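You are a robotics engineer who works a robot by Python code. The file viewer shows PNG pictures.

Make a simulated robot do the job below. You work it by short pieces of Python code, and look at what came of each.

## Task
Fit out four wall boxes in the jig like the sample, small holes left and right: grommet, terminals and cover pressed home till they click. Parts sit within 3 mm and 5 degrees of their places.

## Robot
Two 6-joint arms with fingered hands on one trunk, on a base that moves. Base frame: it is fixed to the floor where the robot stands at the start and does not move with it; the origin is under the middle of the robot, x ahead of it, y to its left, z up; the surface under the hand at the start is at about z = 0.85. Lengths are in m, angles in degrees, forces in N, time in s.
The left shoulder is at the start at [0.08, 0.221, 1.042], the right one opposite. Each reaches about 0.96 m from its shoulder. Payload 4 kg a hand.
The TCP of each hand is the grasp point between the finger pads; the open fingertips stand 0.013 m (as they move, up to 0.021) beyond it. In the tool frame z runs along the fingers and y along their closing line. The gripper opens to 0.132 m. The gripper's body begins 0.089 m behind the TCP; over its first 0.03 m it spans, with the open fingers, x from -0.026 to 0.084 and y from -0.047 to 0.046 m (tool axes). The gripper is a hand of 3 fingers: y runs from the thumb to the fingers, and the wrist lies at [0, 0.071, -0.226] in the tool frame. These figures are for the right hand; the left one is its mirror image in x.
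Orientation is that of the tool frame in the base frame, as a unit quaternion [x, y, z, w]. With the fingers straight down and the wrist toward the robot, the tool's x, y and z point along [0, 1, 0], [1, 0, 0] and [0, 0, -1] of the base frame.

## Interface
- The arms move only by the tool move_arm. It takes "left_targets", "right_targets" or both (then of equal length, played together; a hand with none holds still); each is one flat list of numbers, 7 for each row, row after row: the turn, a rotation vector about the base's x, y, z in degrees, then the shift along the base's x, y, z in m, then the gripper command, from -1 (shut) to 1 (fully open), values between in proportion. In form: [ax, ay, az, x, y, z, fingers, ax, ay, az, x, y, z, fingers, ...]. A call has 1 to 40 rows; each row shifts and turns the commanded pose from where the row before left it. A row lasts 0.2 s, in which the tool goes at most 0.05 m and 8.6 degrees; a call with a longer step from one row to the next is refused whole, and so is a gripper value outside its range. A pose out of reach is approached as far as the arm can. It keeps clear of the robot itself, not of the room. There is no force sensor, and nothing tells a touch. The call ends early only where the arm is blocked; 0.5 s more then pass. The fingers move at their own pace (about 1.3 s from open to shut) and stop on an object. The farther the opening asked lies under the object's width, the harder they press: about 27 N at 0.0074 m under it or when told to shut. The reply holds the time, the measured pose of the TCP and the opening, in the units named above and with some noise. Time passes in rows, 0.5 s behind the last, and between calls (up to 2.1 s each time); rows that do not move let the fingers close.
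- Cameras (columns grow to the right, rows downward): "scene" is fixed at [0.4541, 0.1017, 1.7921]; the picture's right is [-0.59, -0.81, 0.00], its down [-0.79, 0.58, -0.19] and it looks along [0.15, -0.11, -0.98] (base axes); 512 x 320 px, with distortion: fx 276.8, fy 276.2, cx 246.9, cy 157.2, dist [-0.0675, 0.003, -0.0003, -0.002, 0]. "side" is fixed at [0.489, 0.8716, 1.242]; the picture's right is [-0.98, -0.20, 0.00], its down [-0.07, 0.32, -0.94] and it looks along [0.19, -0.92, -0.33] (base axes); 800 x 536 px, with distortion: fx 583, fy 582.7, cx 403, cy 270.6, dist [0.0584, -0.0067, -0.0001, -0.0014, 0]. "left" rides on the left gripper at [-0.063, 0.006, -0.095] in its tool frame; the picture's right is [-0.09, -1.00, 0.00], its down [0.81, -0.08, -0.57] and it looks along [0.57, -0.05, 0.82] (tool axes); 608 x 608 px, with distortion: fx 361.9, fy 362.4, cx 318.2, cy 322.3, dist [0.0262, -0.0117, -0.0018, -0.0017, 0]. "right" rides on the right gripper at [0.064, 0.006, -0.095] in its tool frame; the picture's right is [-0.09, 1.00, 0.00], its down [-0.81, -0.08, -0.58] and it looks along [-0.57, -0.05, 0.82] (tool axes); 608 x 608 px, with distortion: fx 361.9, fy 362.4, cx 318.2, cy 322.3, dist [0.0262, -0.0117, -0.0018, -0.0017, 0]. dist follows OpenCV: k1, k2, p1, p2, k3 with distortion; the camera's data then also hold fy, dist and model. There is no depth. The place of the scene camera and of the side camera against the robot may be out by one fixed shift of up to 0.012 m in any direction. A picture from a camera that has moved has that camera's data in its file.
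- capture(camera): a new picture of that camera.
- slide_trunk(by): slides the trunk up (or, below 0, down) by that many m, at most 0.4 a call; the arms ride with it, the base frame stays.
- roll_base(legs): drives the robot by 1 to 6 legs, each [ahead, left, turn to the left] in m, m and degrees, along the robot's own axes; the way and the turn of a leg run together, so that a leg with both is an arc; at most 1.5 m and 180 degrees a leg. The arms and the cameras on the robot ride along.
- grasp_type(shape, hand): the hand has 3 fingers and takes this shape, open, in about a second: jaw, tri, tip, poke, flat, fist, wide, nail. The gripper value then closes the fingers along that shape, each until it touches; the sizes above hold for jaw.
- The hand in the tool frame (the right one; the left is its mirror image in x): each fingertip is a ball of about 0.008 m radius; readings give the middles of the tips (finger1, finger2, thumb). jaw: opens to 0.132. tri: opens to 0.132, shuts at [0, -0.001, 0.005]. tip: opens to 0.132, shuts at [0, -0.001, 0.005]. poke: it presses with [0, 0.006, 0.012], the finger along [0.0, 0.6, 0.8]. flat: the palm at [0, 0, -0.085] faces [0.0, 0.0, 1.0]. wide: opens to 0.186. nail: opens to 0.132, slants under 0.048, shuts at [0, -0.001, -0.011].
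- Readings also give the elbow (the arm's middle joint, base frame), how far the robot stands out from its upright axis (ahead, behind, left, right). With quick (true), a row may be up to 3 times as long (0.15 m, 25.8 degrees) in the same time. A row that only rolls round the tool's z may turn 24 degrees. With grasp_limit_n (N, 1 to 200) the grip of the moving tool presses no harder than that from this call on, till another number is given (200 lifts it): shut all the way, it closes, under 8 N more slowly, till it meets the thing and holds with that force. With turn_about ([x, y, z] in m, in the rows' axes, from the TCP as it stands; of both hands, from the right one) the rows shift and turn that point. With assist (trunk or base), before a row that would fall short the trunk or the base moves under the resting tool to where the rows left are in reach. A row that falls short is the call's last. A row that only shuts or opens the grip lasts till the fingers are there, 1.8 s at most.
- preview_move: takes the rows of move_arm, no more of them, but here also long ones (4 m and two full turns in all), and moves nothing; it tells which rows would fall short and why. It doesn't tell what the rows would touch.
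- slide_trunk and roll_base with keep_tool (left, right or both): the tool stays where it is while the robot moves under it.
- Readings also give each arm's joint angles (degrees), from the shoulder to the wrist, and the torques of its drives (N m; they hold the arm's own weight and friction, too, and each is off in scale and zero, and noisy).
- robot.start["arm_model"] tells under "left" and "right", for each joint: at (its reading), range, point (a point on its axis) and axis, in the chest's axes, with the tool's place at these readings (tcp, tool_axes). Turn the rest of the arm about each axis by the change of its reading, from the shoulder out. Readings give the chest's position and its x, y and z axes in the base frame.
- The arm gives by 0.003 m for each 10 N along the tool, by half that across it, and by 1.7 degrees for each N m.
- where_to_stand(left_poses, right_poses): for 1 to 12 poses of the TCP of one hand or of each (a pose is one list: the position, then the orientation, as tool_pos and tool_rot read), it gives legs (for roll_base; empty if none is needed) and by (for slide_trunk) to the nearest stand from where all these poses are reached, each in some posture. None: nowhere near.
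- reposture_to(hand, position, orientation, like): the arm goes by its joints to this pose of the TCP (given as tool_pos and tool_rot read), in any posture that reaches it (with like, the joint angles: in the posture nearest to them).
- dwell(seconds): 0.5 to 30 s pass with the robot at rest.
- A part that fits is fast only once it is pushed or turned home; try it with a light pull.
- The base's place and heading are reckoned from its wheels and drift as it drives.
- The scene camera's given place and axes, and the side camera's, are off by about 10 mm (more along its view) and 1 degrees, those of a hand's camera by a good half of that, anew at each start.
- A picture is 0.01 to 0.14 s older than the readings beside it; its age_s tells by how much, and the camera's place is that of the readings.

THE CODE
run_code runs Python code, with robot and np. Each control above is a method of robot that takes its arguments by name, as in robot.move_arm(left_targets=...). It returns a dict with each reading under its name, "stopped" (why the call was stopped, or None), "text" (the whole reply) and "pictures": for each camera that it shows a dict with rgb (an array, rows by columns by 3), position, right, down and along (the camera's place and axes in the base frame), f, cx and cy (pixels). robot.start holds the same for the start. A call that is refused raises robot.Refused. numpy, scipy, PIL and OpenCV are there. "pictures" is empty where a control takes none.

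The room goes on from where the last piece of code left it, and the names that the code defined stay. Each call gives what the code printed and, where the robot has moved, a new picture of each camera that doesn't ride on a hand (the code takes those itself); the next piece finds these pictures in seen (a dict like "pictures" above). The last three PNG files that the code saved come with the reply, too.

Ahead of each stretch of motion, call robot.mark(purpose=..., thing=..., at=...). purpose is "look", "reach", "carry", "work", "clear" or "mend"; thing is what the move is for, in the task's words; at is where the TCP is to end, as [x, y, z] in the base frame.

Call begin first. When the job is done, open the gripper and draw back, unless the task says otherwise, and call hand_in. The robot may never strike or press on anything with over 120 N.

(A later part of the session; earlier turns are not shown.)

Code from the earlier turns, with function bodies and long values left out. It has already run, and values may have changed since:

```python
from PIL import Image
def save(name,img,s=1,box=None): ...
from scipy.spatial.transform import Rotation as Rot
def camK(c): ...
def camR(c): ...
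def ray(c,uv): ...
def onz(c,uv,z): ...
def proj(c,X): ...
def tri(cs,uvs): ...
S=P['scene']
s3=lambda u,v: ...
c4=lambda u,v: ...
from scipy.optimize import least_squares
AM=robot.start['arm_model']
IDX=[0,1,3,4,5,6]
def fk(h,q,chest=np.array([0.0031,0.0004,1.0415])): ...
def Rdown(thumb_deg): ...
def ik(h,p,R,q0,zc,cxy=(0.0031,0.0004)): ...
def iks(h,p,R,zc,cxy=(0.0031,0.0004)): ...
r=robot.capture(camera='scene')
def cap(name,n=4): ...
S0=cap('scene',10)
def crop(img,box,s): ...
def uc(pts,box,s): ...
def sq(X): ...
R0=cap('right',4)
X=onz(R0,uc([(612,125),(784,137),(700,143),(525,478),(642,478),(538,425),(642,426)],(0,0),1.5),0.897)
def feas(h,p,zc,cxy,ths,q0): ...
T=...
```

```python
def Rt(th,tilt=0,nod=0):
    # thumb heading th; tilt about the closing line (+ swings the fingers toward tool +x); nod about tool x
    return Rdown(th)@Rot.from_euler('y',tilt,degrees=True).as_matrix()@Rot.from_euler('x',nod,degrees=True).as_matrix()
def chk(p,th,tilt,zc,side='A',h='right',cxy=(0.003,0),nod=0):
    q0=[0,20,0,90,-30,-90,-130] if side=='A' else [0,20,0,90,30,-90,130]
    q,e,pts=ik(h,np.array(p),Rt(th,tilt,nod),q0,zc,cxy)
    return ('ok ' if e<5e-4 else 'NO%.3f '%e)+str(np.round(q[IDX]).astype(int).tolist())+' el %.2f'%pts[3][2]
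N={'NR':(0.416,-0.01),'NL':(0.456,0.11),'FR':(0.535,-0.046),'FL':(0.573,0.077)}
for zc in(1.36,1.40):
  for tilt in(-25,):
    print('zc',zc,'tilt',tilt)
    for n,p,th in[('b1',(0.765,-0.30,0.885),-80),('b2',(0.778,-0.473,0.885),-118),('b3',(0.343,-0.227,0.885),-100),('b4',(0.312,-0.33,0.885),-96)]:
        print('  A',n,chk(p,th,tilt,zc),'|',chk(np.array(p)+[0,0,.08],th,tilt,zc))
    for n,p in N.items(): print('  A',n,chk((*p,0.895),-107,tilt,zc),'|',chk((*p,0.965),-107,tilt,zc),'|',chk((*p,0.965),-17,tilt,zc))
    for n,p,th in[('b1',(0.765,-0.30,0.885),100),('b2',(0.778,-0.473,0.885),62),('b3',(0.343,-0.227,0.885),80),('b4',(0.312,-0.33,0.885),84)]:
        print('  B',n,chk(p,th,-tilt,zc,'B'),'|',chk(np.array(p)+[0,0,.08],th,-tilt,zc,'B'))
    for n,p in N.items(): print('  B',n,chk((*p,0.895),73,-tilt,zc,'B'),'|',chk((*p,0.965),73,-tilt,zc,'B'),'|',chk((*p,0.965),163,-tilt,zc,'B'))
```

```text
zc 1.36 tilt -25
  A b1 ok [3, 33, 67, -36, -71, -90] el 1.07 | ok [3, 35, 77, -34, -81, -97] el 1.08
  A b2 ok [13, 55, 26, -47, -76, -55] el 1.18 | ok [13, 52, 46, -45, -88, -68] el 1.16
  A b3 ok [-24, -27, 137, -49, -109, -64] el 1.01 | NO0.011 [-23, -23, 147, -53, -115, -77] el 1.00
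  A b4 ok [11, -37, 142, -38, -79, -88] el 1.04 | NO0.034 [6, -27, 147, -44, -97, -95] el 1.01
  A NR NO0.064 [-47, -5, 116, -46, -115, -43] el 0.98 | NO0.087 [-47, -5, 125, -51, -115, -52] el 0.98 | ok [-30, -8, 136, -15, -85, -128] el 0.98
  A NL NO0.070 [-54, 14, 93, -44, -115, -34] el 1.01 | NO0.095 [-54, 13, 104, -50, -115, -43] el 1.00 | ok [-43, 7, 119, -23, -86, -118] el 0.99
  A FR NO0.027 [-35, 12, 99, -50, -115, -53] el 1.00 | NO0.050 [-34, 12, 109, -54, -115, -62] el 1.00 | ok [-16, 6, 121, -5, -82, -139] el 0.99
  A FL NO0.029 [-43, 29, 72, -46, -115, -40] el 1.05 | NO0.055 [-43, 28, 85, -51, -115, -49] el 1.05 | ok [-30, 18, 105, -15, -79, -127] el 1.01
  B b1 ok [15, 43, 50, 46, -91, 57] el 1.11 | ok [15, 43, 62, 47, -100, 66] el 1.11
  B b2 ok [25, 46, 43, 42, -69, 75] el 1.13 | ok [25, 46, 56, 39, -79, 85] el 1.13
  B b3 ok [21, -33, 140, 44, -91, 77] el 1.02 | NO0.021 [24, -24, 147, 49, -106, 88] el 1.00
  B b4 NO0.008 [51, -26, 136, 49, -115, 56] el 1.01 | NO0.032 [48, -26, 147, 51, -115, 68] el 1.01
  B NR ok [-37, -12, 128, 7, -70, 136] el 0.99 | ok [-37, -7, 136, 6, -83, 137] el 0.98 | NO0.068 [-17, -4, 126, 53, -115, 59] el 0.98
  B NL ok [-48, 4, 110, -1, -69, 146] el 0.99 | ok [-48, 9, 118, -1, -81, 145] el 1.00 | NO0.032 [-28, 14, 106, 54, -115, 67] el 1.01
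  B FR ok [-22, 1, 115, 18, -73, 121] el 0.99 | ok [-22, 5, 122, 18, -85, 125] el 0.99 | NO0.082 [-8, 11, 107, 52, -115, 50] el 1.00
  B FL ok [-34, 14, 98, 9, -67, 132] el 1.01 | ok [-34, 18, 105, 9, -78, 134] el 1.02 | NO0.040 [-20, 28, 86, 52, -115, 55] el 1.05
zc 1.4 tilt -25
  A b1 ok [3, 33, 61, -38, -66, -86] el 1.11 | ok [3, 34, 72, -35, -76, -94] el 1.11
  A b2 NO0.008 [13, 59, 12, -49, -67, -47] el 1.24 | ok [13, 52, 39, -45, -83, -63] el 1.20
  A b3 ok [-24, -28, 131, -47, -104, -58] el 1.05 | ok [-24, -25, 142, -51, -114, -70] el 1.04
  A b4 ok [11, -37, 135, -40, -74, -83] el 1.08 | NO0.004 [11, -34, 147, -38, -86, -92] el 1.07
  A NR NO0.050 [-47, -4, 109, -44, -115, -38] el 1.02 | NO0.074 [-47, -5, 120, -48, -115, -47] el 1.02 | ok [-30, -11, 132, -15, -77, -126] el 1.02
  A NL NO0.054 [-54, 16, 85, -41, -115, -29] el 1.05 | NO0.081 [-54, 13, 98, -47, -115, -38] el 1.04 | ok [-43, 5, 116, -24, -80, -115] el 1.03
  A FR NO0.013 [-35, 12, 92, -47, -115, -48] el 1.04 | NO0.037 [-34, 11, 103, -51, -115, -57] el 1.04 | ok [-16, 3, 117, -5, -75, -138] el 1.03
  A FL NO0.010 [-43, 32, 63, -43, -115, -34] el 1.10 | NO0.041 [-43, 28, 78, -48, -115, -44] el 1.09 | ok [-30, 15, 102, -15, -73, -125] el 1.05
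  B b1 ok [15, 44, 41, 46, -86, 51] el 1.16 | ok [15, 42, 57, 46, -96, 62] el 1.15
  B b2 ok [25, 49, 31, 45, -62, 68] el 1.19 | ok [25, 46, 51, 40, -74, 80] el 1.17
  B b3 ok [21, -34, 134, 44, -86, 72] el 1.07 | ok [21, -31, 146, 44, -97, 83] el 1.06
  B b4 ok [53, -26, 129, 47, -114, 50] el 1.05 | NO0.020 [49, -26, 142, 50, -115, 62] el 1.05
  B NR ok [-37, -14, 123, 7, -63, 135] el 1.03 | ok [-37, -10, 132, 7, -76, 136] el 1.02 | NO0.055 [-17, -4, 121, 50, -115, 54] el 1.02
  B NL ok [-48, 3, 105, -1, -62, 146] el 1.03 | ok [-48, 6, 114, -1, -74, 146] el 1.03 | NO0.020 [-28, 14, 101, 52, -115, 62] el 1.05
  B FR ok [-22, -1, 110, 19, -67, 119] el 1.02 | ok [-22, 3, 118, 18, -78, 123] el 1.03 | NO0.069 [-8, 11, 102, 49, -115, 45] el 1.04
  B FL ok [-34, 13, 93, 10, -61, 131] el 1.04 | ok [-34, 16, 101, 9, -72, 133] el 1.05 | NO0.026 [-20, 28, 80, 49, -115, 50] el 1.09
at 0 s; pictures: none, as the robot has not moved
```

```python
L0=cap('left',2)
print('leg foot',onz(L0,uc([(700,322),(290,88)],(0,0),1.5),0.0))
GRIP={'left':1.0,'right':1.0}
last=dict(robot.start)
def pose(h,r=None):
    r=r or last
    return np.array(r[h+'_tool_pos']),Rot.from_quat(r[h+'_tool_rot']).as_matrix()
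def rows_from(poses,grips):
    out=[]
    for (p0,R0),(p1,R1),g in zip(poses[:-1],poses[1:],grips):
        out+=list(np.degrees(Rot.from_matrix(R1@R0.T).as_rotvec()))+list(p1-p0)+[float(g)]
    return [float(x) for x in out]
qa=np.array(robot.start['left_joint angles']);qb=np.array([42,-16,0,121,-13,-108,-18.])
ps=[]
for s in np.linspace(0,1,11):
    u=s*s*(3-2*s)*0.5+0.5*s
    q=qa+(qb-qa)*u;q[5]+=2*np.sin(np.pi*s)
    p,R,pts=fk('left',q);ps.append((p,R));print(p,pts[5],pts[3],round(p@[.953,-.302,0],3))
rowsL=rows_from(ps,[1]*10)
print(np.array(rowsL).reshape(-1,7))
print(robot.preview_move(left_targets=rowsL)['text'])
```

```text
leg foot [[0.5629 0.5844 0.    ]
 [1.0672 0.4502 0.    ]]
[0.5741 0.4012 0.5001] [0.5342 0.3613 0.7297] [0.2078 0.2602 0.6894] 0.426
[0.5612 0.4121 0.4975] [0.5185 0.3699 0.7261] [0.1951 0.2597 0.685 ] 0.41
[0.5418 0.4256 0.4943] [0.4965 0.3803 0.7218] [0.1777 0.2579 0.6797] 0.388
[0.5169 0.4397 0.4915] [0.4696 0.3908 0.7178] [0.1568 0.254  0.6743] 0.36
[0.4878 0.4528 0.4895] [0.4392 0.3998 0.7147] [0.134  0.2473 0.6698] 0.328
[0.4561 0.4635 0.489 ] [0.4073 0.4063 0.7131] [0.1109 0.2378 0.6666] 0.295
[0.4236 0.4709 0.4898] [0.3756 0.4099 0.7131] [0.0888 0.2258 0.6651] 0.262
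[0.3924 0.475  0.492 ] [0.3459 0.4107 0.7147] [0.0691 0.2123 0.6652] 0.231
[0.3643 0.4761 0.495 ] [0.32   0.4092 0.7174] [0.0527 0.1985 0.6666] 0.203
[0.3409 0.4751 0.4982] [0.299  0.4066 0.7206] [0.0401 0.1859 0.6687] 0.181
[0.3236 0.473  0.5008] [0.2842 0.4039 0.7234] [0.0316 0.1762 0.6708] 0.166
[[ 0.3389 -0.9499  1.3786 -0.0129  0.0109 -0.0027  1.    ]
 [ 0.3983 -1.0273  1.9608 -0.0194  0.0135 -0.0032  1.    ]
 [ 0.4364 -1.0137  2.413  -0.0249  0.0142 -0.0029  1.    ]
 [ 0.4446 -0.9237  2.7327 -0.0291  0.0131 -0.0019  1.    ]
 [ 0.4166 -0.7768  2.9163 -0.0317  0.0107 -0.0006  1.    ]
 [ 0.3503 -0.5949  2.9595 -0.0324  0.0074  0.0009  1.    ]
 [ 0.2496 -0.3993  2.8581 -0.0312  0.0041  0.0022  1.    ]
 [ 0.1233 -0.2075  2.6082 -0.0281  0.0011  0.003   1.    ]
 [-0.0165 -0.0311  2.2064 -0.0234 -0.001   0.0032  1.    ]
 [-0.1572  0.1248  1.6505 -0.0173 -0.0021  0.0026  1.    ]]
every row is in reach
left fingertips at the last pose, as now bent (base frame): [[0.389, 0.485, 0.532], [0.378, 0.506, 0.536], [0.265, 0.453, 0.454]]
at 0 s; pictures: scene, side
```

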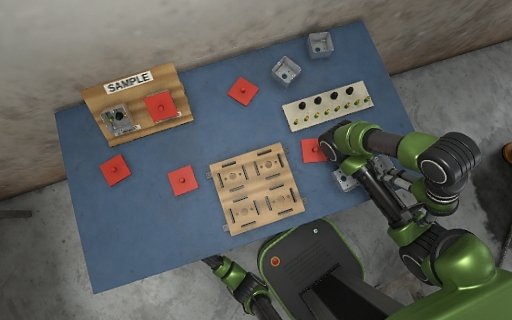

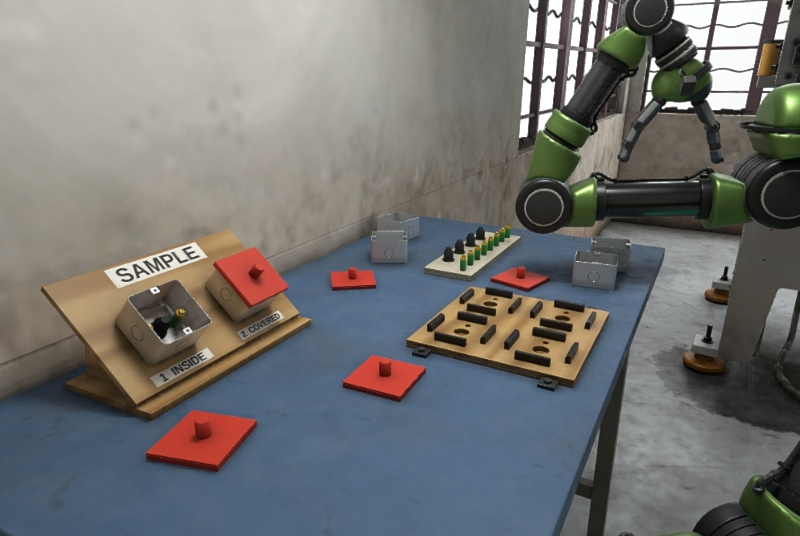

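```python
def show(r,h='right'):
    global last
    last={k:v for k,v in r.items() if k!='pictures'}
    print('stopped:',r['stopped'],'| t',r['clock'],'|',h,r[h+'_tool_pos'],r[h+'_tool_rot'],'open',r[h+'_opening'],'q',r[h+'_joint angles'],'chest',r['chest position'])
robot.mark(purpose='clear',thing='left hand from under the bench',at=[0.324,0.473,0.50])
r=robot.move_arm(left_targets=rowsL);show(r,'left');print(r['text'])
```

```text
stopped: None | t 2.6 | left [0.3222, 0.4723, 0.4976] [0.52, 0.799, 0.293, 0.072] open 0.1321 q [42.1, -16.2, 0.0, 120.8, -12.7, -107.5, -17.8] chest [0.002, -0.0003, 1.043]
clock: 2.6
left_tool_pos: [0.3222, 0.4723, 0.4976]
left_tool_rot: [0.52, 0.799, 0.293, 0.072]
left_opening: 0.1321
left_shape: jaw
left_fingertips: [[-0.0117, 0.0738, 0.005], [0.0124, 0.0739, 0.0051], [-0.0001, -0.0754, 0.0043]]
left_joint angles: [42.1, -16.2, 0.0, 120.8, -12.7, -107.5, -17.8]
left_joint torques: [0.0, 3.3, -0.61, 7.33, -0.22, 0.08, 0.21]
left_elbow: [0.0278, 0.1724, 0.6711]
right_tool_pos: [0.2538, -0.2251, 1.0912]
right_tool_rot: [0.707, 0.707, 0.0, -0.001]
right_opening: 0.1319
right_shape: jaw
right_fingertips: [[0.0114, 0.0743, 0.0048], [-0.012, 0.0738, 0.0049], [-0.0003, -0.0747, 0.0038]]
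right_joint angles: [1.1, 77.7, 0.0, 131.0, 0.8, 111.2, -0.5]
right_joint torques: [-0.04, 15.17, -1.05, -3.95, 0.09, -0.42, 0.01]
right_elbow: [0.4507, -0.2284, 1.0011]
left joints allow a turn about the tool's z of: [60.0, -160.0]
trunk travel left (down, up): [-0.294, 0.546]
robot x, y, heading: [0.0028, 0.0017, 0.1]
stands out: [0.526, 0.29, 0.518, 0.294]
chest position: [0.002, -0.0003, 1.043]
chest axes: [[1.0, 0.0, -0.002], [0.0, 1.0, -0.0002], [0.002, 0.0002, 1.0]]
at 3 s; pictures: scene, side
```

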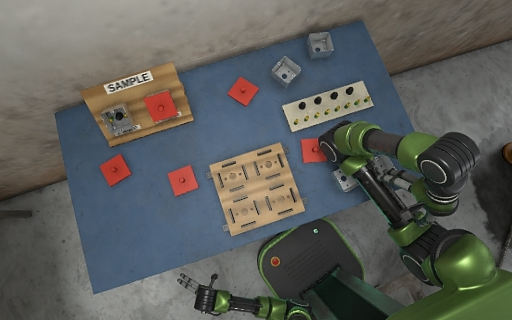

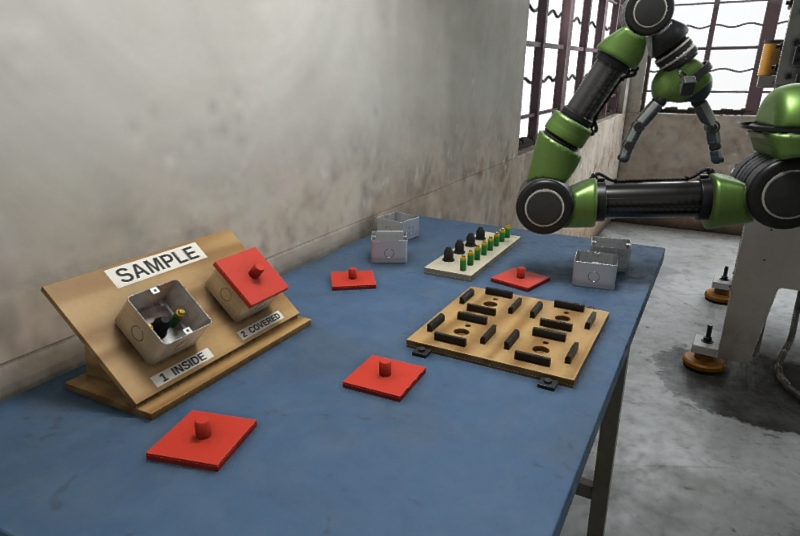

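```python
robot.mark(purpose='reach',thing='first wall box (trunk up to working height)',at=[0.254,-0.225,1.45])
r=robot.slide_trunk(by=0.36);show(r)
qa=np.array(r['right_joint angles']);ch=np.array(r['chest position'])
pT=np.array([0.68,-0.27,1.06]);RT=Rt(95,20)
qb,e,_=ik('right',pT,RT,[15,43,0,60,46,-90,60],ch[2]);print(qb,e)
pa=fk('right',qa,ch)[0]
for s in np.linspace(0,1,11):
    p,R,pts=fk('right',qa+(qb-qa)*s,ch);d=pT-pa;t=np.clip((p-pa)@d/(d@d),0,1)
    print(p,pts[3],round(np.linalg.norm(p-pa-t*d),3))
```

```text
stopped: None | t 7.6 | right [0.2543, -0.2261, 1.4506] [0.707, 0.707, 0.0, -0.001] open 0.1319 q [1.1, 77.8, 0.0, 131.0, 0.8, 111.2, -0.6] chest [0.0025, 0.0001, 1.4011]
[  13.4555   33.6224    0.       90.5047   48.1006 -111.6243   87.9745] 1.3484419241472423e-10
[ 0.2518 -0.2258  1.4521] [ 0.4542 -0.2282  1.3602] 0.0
[ 0.1905 -0.2599  1.5087] [ 0.4497 -0.2361  1.3315] 0.09
[ 0.1822 -0.2958  1.6052] [ 0.4428 -0.2437  1.3032] 0.182
[ 0.2439 -0.3284  1.7059] [ 0.4336 -0.2508  1.2754] 0.274
[ 0.3697 -0.3524  1.7702] [ 0.4222 -0.2572  1.2484] 0.362
[ 0.5314 -0.3636  1.7665] [ 0.4086 -0.263   1.2224] 0.443
[ 0.6871 -0.3598  1.6837] [ 0.393  -0.2678  1.1973] 0.48
[ 0.7953 -0.3417  1.5358] [ 0.3755 -0.2717  1.1735] 0.438
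[ 0.8289 -0.3142  1.3563] [ 0.3563 -0.2745  1.1511] 0.323
[ 0.7839 -0.2865  1.1864] [ 0.3354 -0.2762  1.1301] 0.164
[ 0.6794 -0.2703  1.06  ] [ 0.3131 -0.2766  1.1107] 0.001
at 8 s; pictures: scene, side
```

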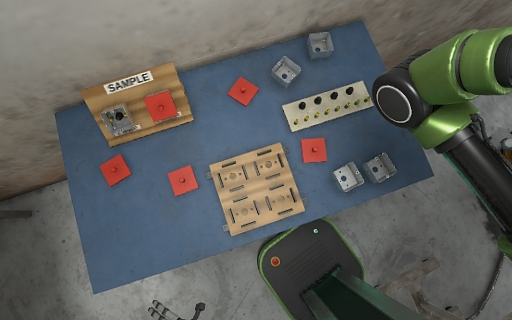

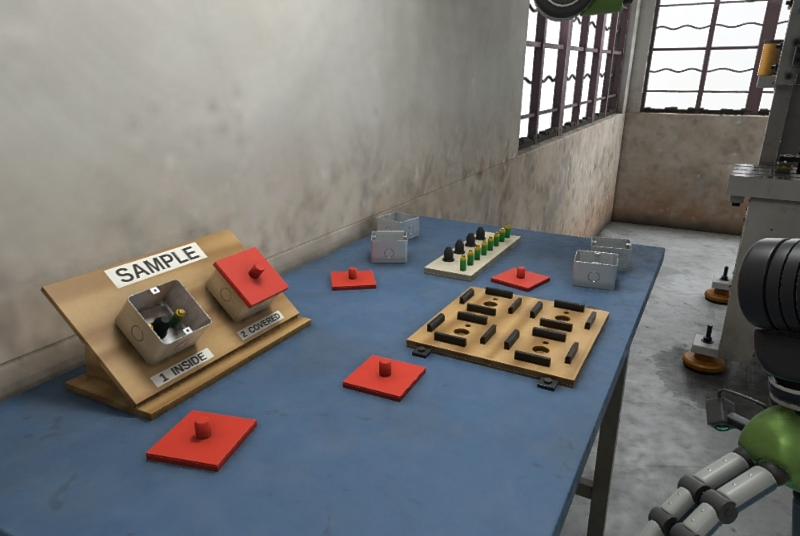

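```python
S1=cap('scene',10);D1=cap('side',10)
crop(S1['rgb'],(290,125,410,205),10).save('a.png')
pT=np.array([0.66,-0.26,1.04]);RT=Rt(92,20)
qb,e,_=ik('right',pT,RT,[15,43,0,60,46,-90,60],ch[2]);print(qb,e)
robot.mark(purpose='reach',thing='first wall box',at=pT.tolist())
try:
    r=robot.reposture_to(hand='right',position=pT.tolist(),orientation=Rot.from_matrix(RT).as_quat().tolist(),like=qb.tolist());show(r);print(r['text'])
except robot.Refused as e: print('refused',e)
```

```text
[  12.5874   28.5825    0.       95.5353   46.7273 -109.2613   90.2742] 1.3934478275058769e-08
stopped: None | t 14.4 | right [0.6601, -0.2592, 1.0395] [0.984, 0.017, 0.175, -0.003] open 0.1319 q [12.6, 28.4, 0.0, 96.2, 47.0, -109.1, 90.5] chest [0.0026, -0.0002, 1.4011]
clock: 14.4
left_tool_pos: [0.3228, 0.4714, 0.8565]
left_tool_rot: [0.52, 0.799, 0.293, 0.072]
left_opening: 0.1321
left_shape: jaw
left_fingertips: [[-0.0117, 0.0738, 0.005], [0.0124, 0.0739, 0.0051], [-0.0001, -0.0754, 0.0043]]
left_joint angles: [42.2, -16.2, 0.0, 120.8, -12.8, -107.6, -17.9]
left_joint torques: [0.56, 3.74, -0.61, 6.73, -0.19, 0.17, 0.09]
left_elbow: [0.0298, 0.1729, 1.0293]
right_tool_pos: [0.6601, -0.2592, 1.0395]
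right_tool_rot: [0.984, 0.017, 0.175, -0.003]
right_opening: 0.1319
right_shape: jaw
right_fingertips: [[0.0114, 0.0743, 0.0048], [-0.012, 0.0738, 0.0049], [-0.0003, -0.0747, 0.0038]]
right_joint angles: [12.6, 28.4, 0.0, 96.2, 47.0, -109.1, 90.5]
right_joint torques: [0.33, 15.15, -1.31, 6.6, 0.58, 0.41, -0.05]
right_elbow: [0.2883, -0.2679, 1.0877]
trunk travel left (down, up): [-0.654, 0.186]
robot x, y, heading: [0.0028, 0.0017, 0.1]
stands out: [0.703, 0.29, 0.518, 0.391]
chest position: [0.0026, -0.0002, 1.4011]
chest axes: [[1.0, 0.0, -0.002], [0.0, 1.0, 0.0001], [0.002, -0.0001, 1.0]]
at 14 s; pictures: scene, side, a.png
```

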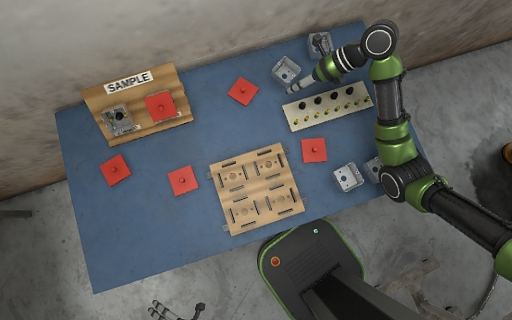

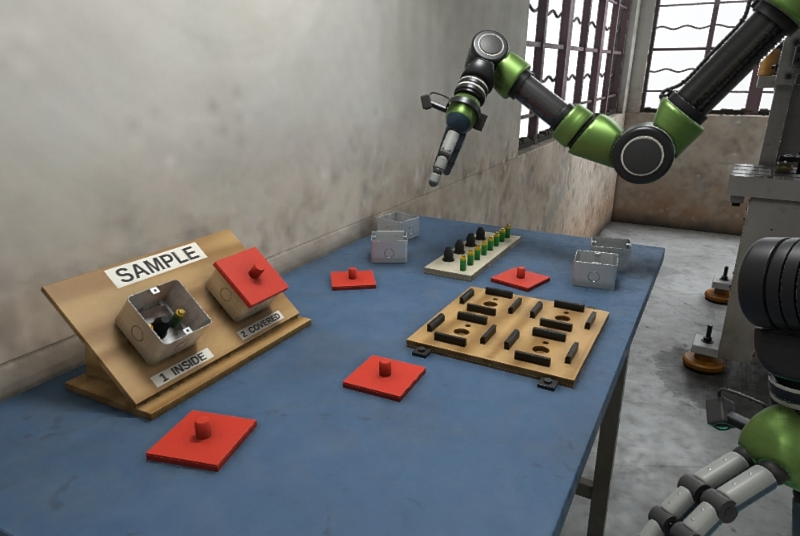

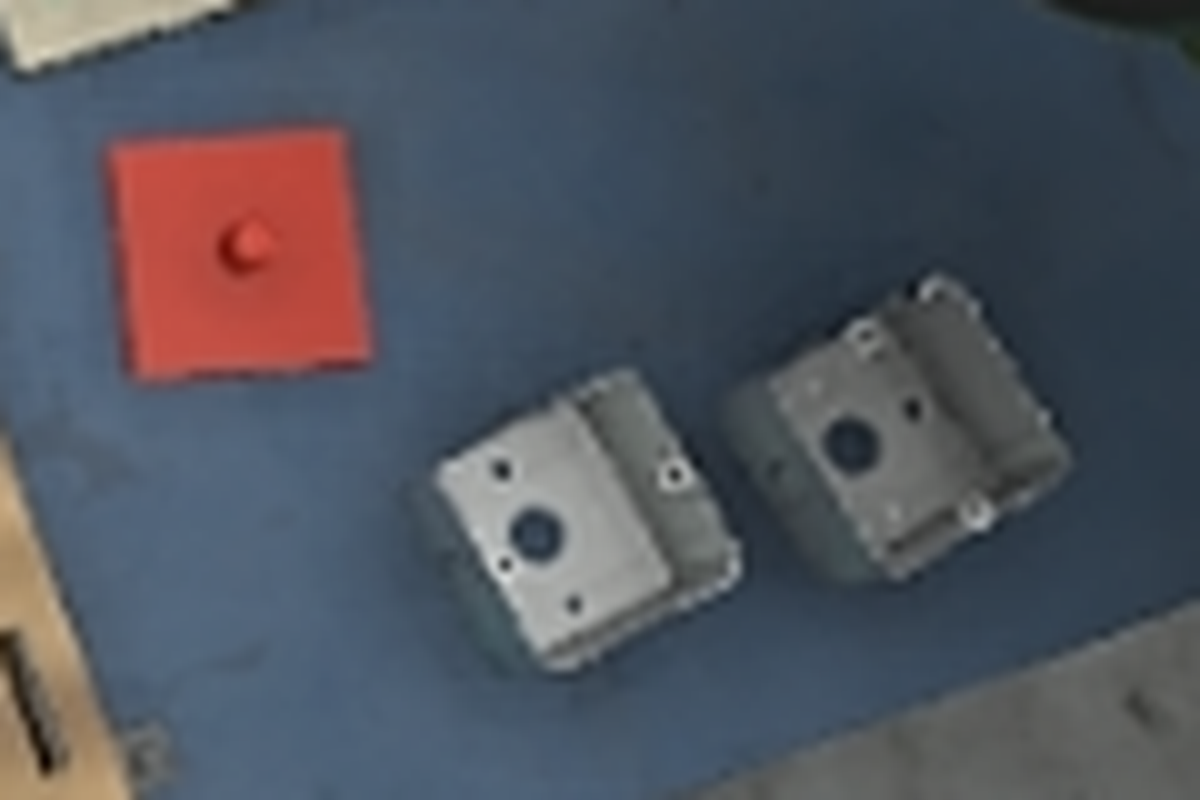

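```python
V={}
def view(name,h='right',n=4):
    c=cap(h,n);c['tool']=pose(h);c['read']=dict(last);V[name]=c
    return c
c=view('v1',n=6);print(c['spread'],c['rs'][0])
p,R=pose('right');print('cam in tool',R.T@(c['position']-p),camR(c)@R)
c0=robot.start['pictures']['right'];p0,R0_=pose('right',robot.start);print(R0_.T@(c0['position']-p0),camR(c0)@R0_)
for i in range(3): x=robot.capture(camera='right')['pictures']['right'];print(x['position'],x['right'],x['along'])
crop(c['rgb'],(0,0,608,608),2).save('a.png')
```

```text
[0. 0. 0.] {'stopped': None, 'text': 'taken', 'taken': ''}
cam in tool [ 0.0617  0.0097 -0.0947] [[-0.0954  0.9954  0.0026]
 [-0.8146 -0.0766 -0.5749]
 [-0.5721 -0.057   0.8182]]
[ 0.0612  0.0053 -0.0939] [[-0.0924  0.9957 -0.0013]
 [-0.8125 -0.0762 -0.5779]
 [-0.5757 -0.0523  0.816 ]]
[ 0.6857 -0.268   1.1497] [-0.0542 -0.9979 -0.0353] [-0.2567  0.0481 -0.9653]
[ 0.6857 -0.268   1.1497] [-0.0542 -0.9979 -0.0353] [-0.2567  0.0481 -0.9653]
[ 0.6857 -0.268   1.1497] [-0.0542 -0.9979 -0.0353] [-0.2567  0.0481 -0.9653]
at 14 s; pictures: a.png
```

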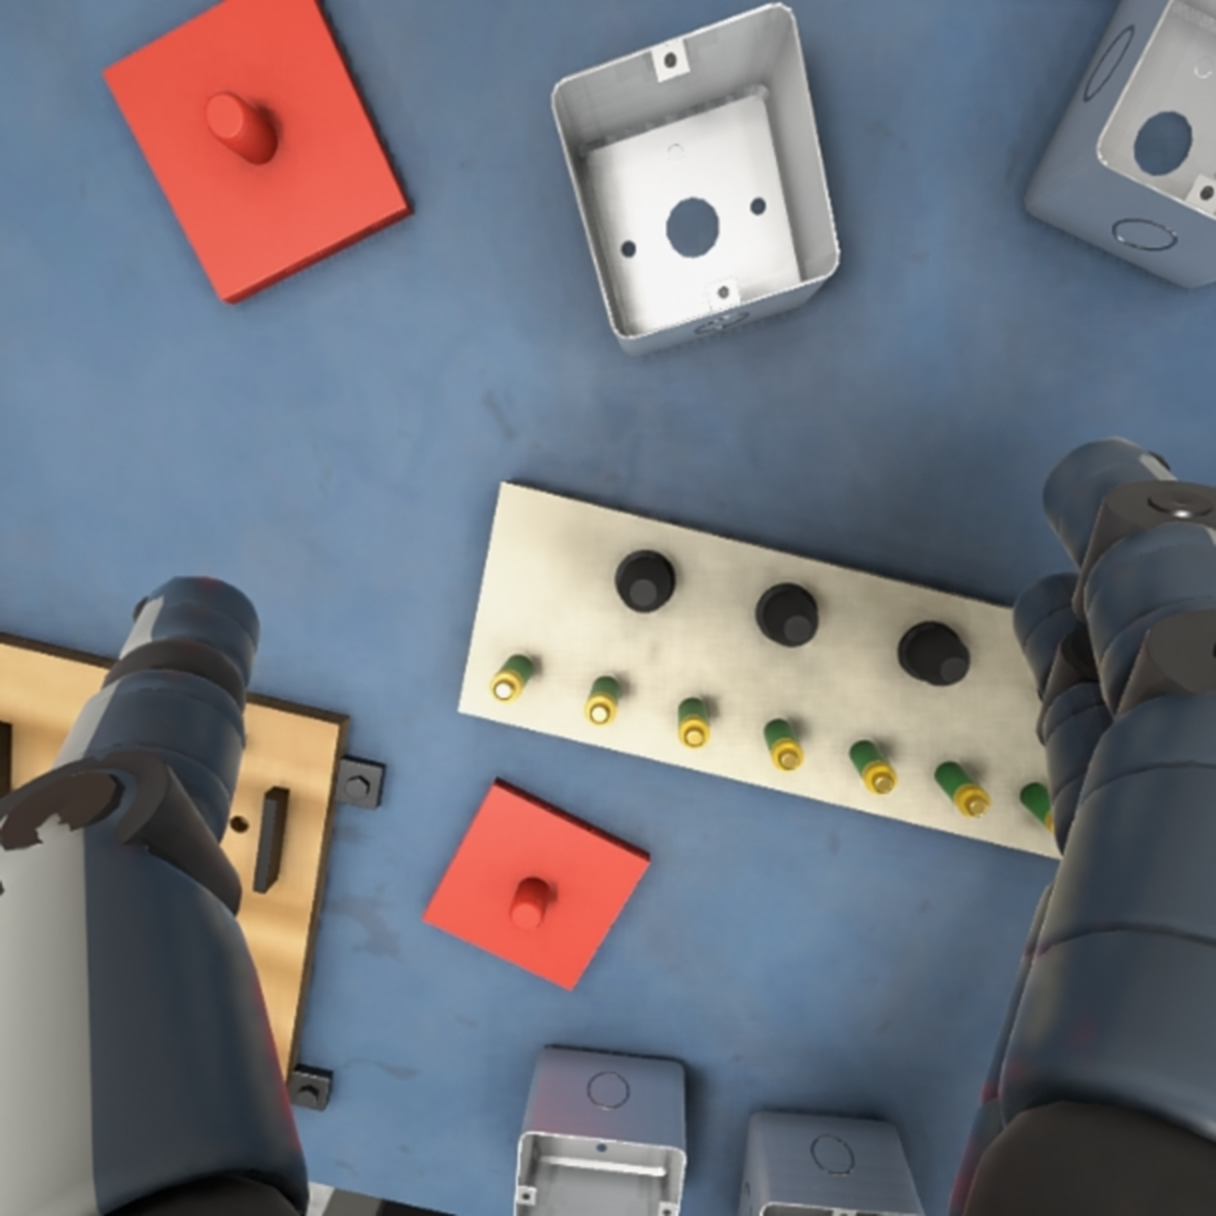

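```python
c=V['v1']
u2=lambda pts:uc(pts,(0,0),2)
X=onz(c,u2([(628,248),(692,227),(758,206)]),0.852);print(X,np.linalg.norm(X[0]-X[2]),np.degrees(np.arctan2(*(X[0]-X[2])[1::-1])))
for z in(0.89,0.895,0.9):
    X=onz(c,u2([(670,60),(723,292)]),z);print(z,X.mean(0),np.linalg.norm(X[0]-X[1]),np.degrees(np.arctan2(*(X[0]-X[1])[1::-1])))
print(sq(onz(c,u2([(497,779),(650,857),(573,990),(423,918)]),0.858)))
print(onz(c,u2([(503,482),(459,711),(350,716)]),0.863))
crop(c['rgb'],(260,0,440,190),6).save('a.png')
crop(c['rgb'],(230,255,520,420),5).save('b.png')
crop(D1['rgb'],(420,215,560,295),10).save('c.png')
```

```text
[[ 0.7578 -0.2582  0.852 ]
 [ 0.7631 -0.282   0.852 ]
 [ 0.7683 -0.306   0.852 ]] 0.04892879130122088 102.42642258886742
0.89 [ 0.766  -0.2824  0.89  ] 0.06578788787240658 12.69396421790211
0.895 [ 0.7645 -0.2821  0.895 ] 0.06452127470582202 12.693964217902028
0.9 [ 0.7629 -0.2818  0.9   ] 0.06325466153923737 12.693964217902064
(array([ 0.4946, -0.2007,  0.858 ]), [np.float64(0.0774), np.float64(0.0806), np.float64(0.0792), np.float64(0.0808)], [np.float64(-121.9), np.float64(150.0), np.float64(58.2), np.float64(-31.3)])
[[ 0.6771 -0.2053  0.863 ]
 [ 0.584  -0.1769  0.863 ]
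 [ 0.5837 -0.13    0.863 ]]
at 14 s; pictures: a.png, b.png, c.png
```

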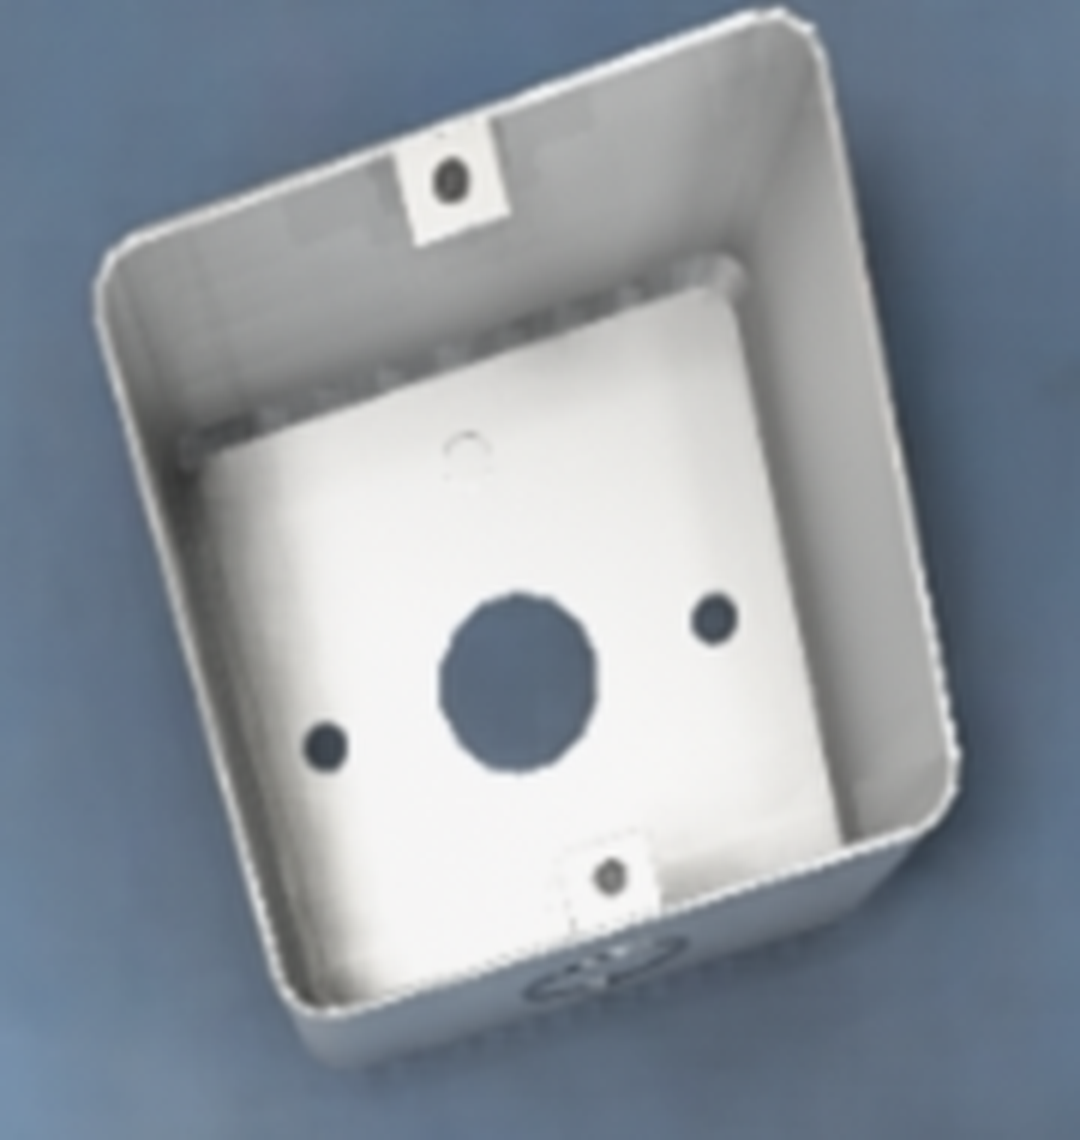

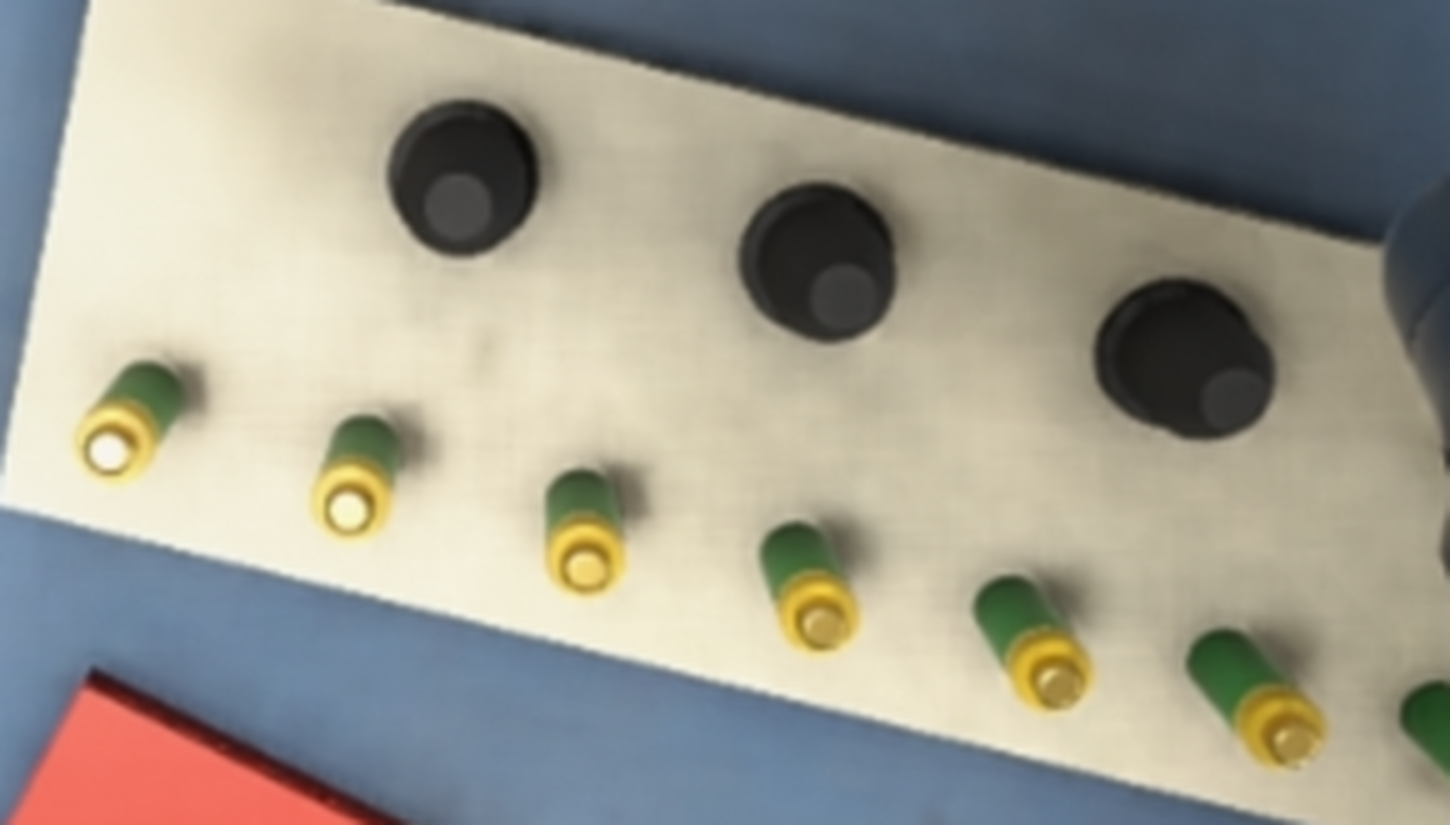

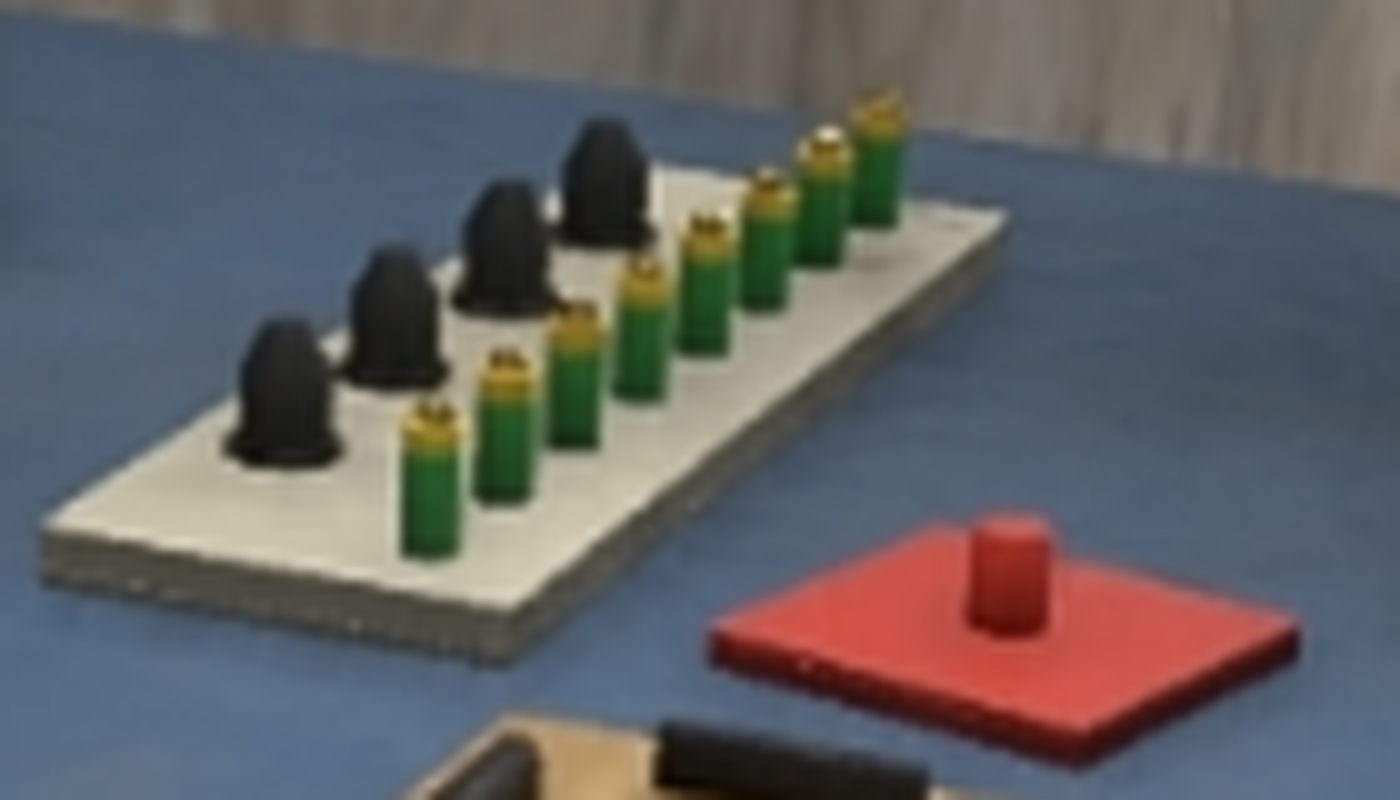

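```python
from scipy.spatial.transform import Slerp
CMD={'right':(pT.copy(),RT.copy()),'left':pose('left')}
def gval(w): return float(np.clip(2*w/0.132-1,-1,1))
def plan(h,wps,v=0.04,w=7.5,blend=0.03,ease=True,start=None):
    # wps: list of (p,R); polyline with rounded corners, eased ends
    pts=[start or CMD[h]]+[(np.array(p,float),R) for p,R in wps]
    L=[max(np.linalg.norm(b[0]-a[0])/v,np.degrees(Rot.from_matrix(b[1]@a[1].T).magnitude())/w,1e-4) for a,b in zip(pts[:-1],pts[1:])]
    T=np.r_[0,np.cumsum(L)];sl=Slerp(T,Rot.from_matrix([x[1] for x in pts]));PP=np.array([x[0] for x in pts])
    lin=lambda t:np.array([np.interp(t,T,PP[:,i]) for i in range(3)]).T
    tot=T[-1]
    if ease and tot>1.5:
        n=int(np.ceil(tot+1.0));sp=np.ones(n);sp[0]=0.6;sp[-1]=0.4
    else:
        n=max(1,int(np.ceil(tot-1e-6)));sp=np.ones(n)
    ts=np.clip(np.cumsum(sp)/sp.sum()*tot,0,tot);out=[]
    for t in ts:
        b=min(blend/v,t,tot-t)
        tt=np.clip(t+np.linspace(-b,b,9),0,tot)
        out.append((lin(tt).mean(0),sl(tt).mean().as_matrix()))
    return out
def check(h,ps,zc=None):
    q=np.array(last[h+'_joint angles']);zc=zc or last['chest position'][2];worst=0;Q=[]
    for p,R in ps:
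        q,e,pts=ik(h,p,R,q,zc);worst=max(worst,e);Q.append(q[IDX])
    Q=np.array(Q);print('ik err %.4f'%worst,'min',Q.min(0).round(),'max',Q.max(0).round());return worst
def run(h,ps,g=None,**kw):
    n=len(ps)
    if g is None: g=GRIP[h]
    gs=list(g) if np.ndim(g) else [g]*n
    rows=rows_from([CMD[h]]+ps,gs)
    r=robot.move_arm(**{h+'_targets':rows},**kw)
    CMD[h]=ps[-1];GRIP[h]=gs[-1];show(r,h)
    p,R=pose(h);print('   meas-cmd mm',((p-CMD[h][0])*1000).round(1),'deg',np.degrees(Rot.from_matrix(R@CMD[h][1].T).as_rotvec()).round(2),'tq',r[h+'_joint torques'])
    if r['stopped']: print(r['text'])
    return r
def go(h,wps,g=None,v=0.04,w=7.5,blend=0.03,**kw):
    ps=plan(h,wps,v,w,blend)
    assert check(h,ps)<1.5e-3
    return run(h,ps,g,**kw)
robot.mark(purpose='reach',thing='first wall box',at=[0.762,-0.282,0.888])
r=go('right',[((0.761,-0.2825,0.955),Rt(102.4,25))],g=gval(0.112))
c=view('v2');crop(c['rgb'],(0,0,608,608),2).save('a.png')
p,R=pose('right');print('cam in tool',R.T@(c['position']-p),camR(c)@R)
```

```text
ik err 0.0000 min [  13.   30.   57.   46. -107.   60.] max [ 14.  42.  91.  47. -96.  86.]
stopped: None | t 16.0 | right [0.7615, -0.2832, 0.9559] [0.97, 0.108, 0.215, -0.023] open 0.111 q [14.1, 41.3, 0.0, 58.0, 46.4, -96.3, 60.7] chest [0.0028, -0.0003, 1.4011]
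   meas-cmd mm [ 0.5 -0.7  0.9] deg [-0.11 -0.01  0.28] tq [-0.49, 20.13, -1.29, 6.1, 0.63, 0.28, -0.09]
cam in tool [ 0.0608  0.006  -0.0945] [[-0.095   0.9955 -0.0002]
 [-0.8139 -0.0778 -0.5758]
 [-0.5732 -0.0546  0.8176]]
at 16 s; pictures: scene, side, a.png
```

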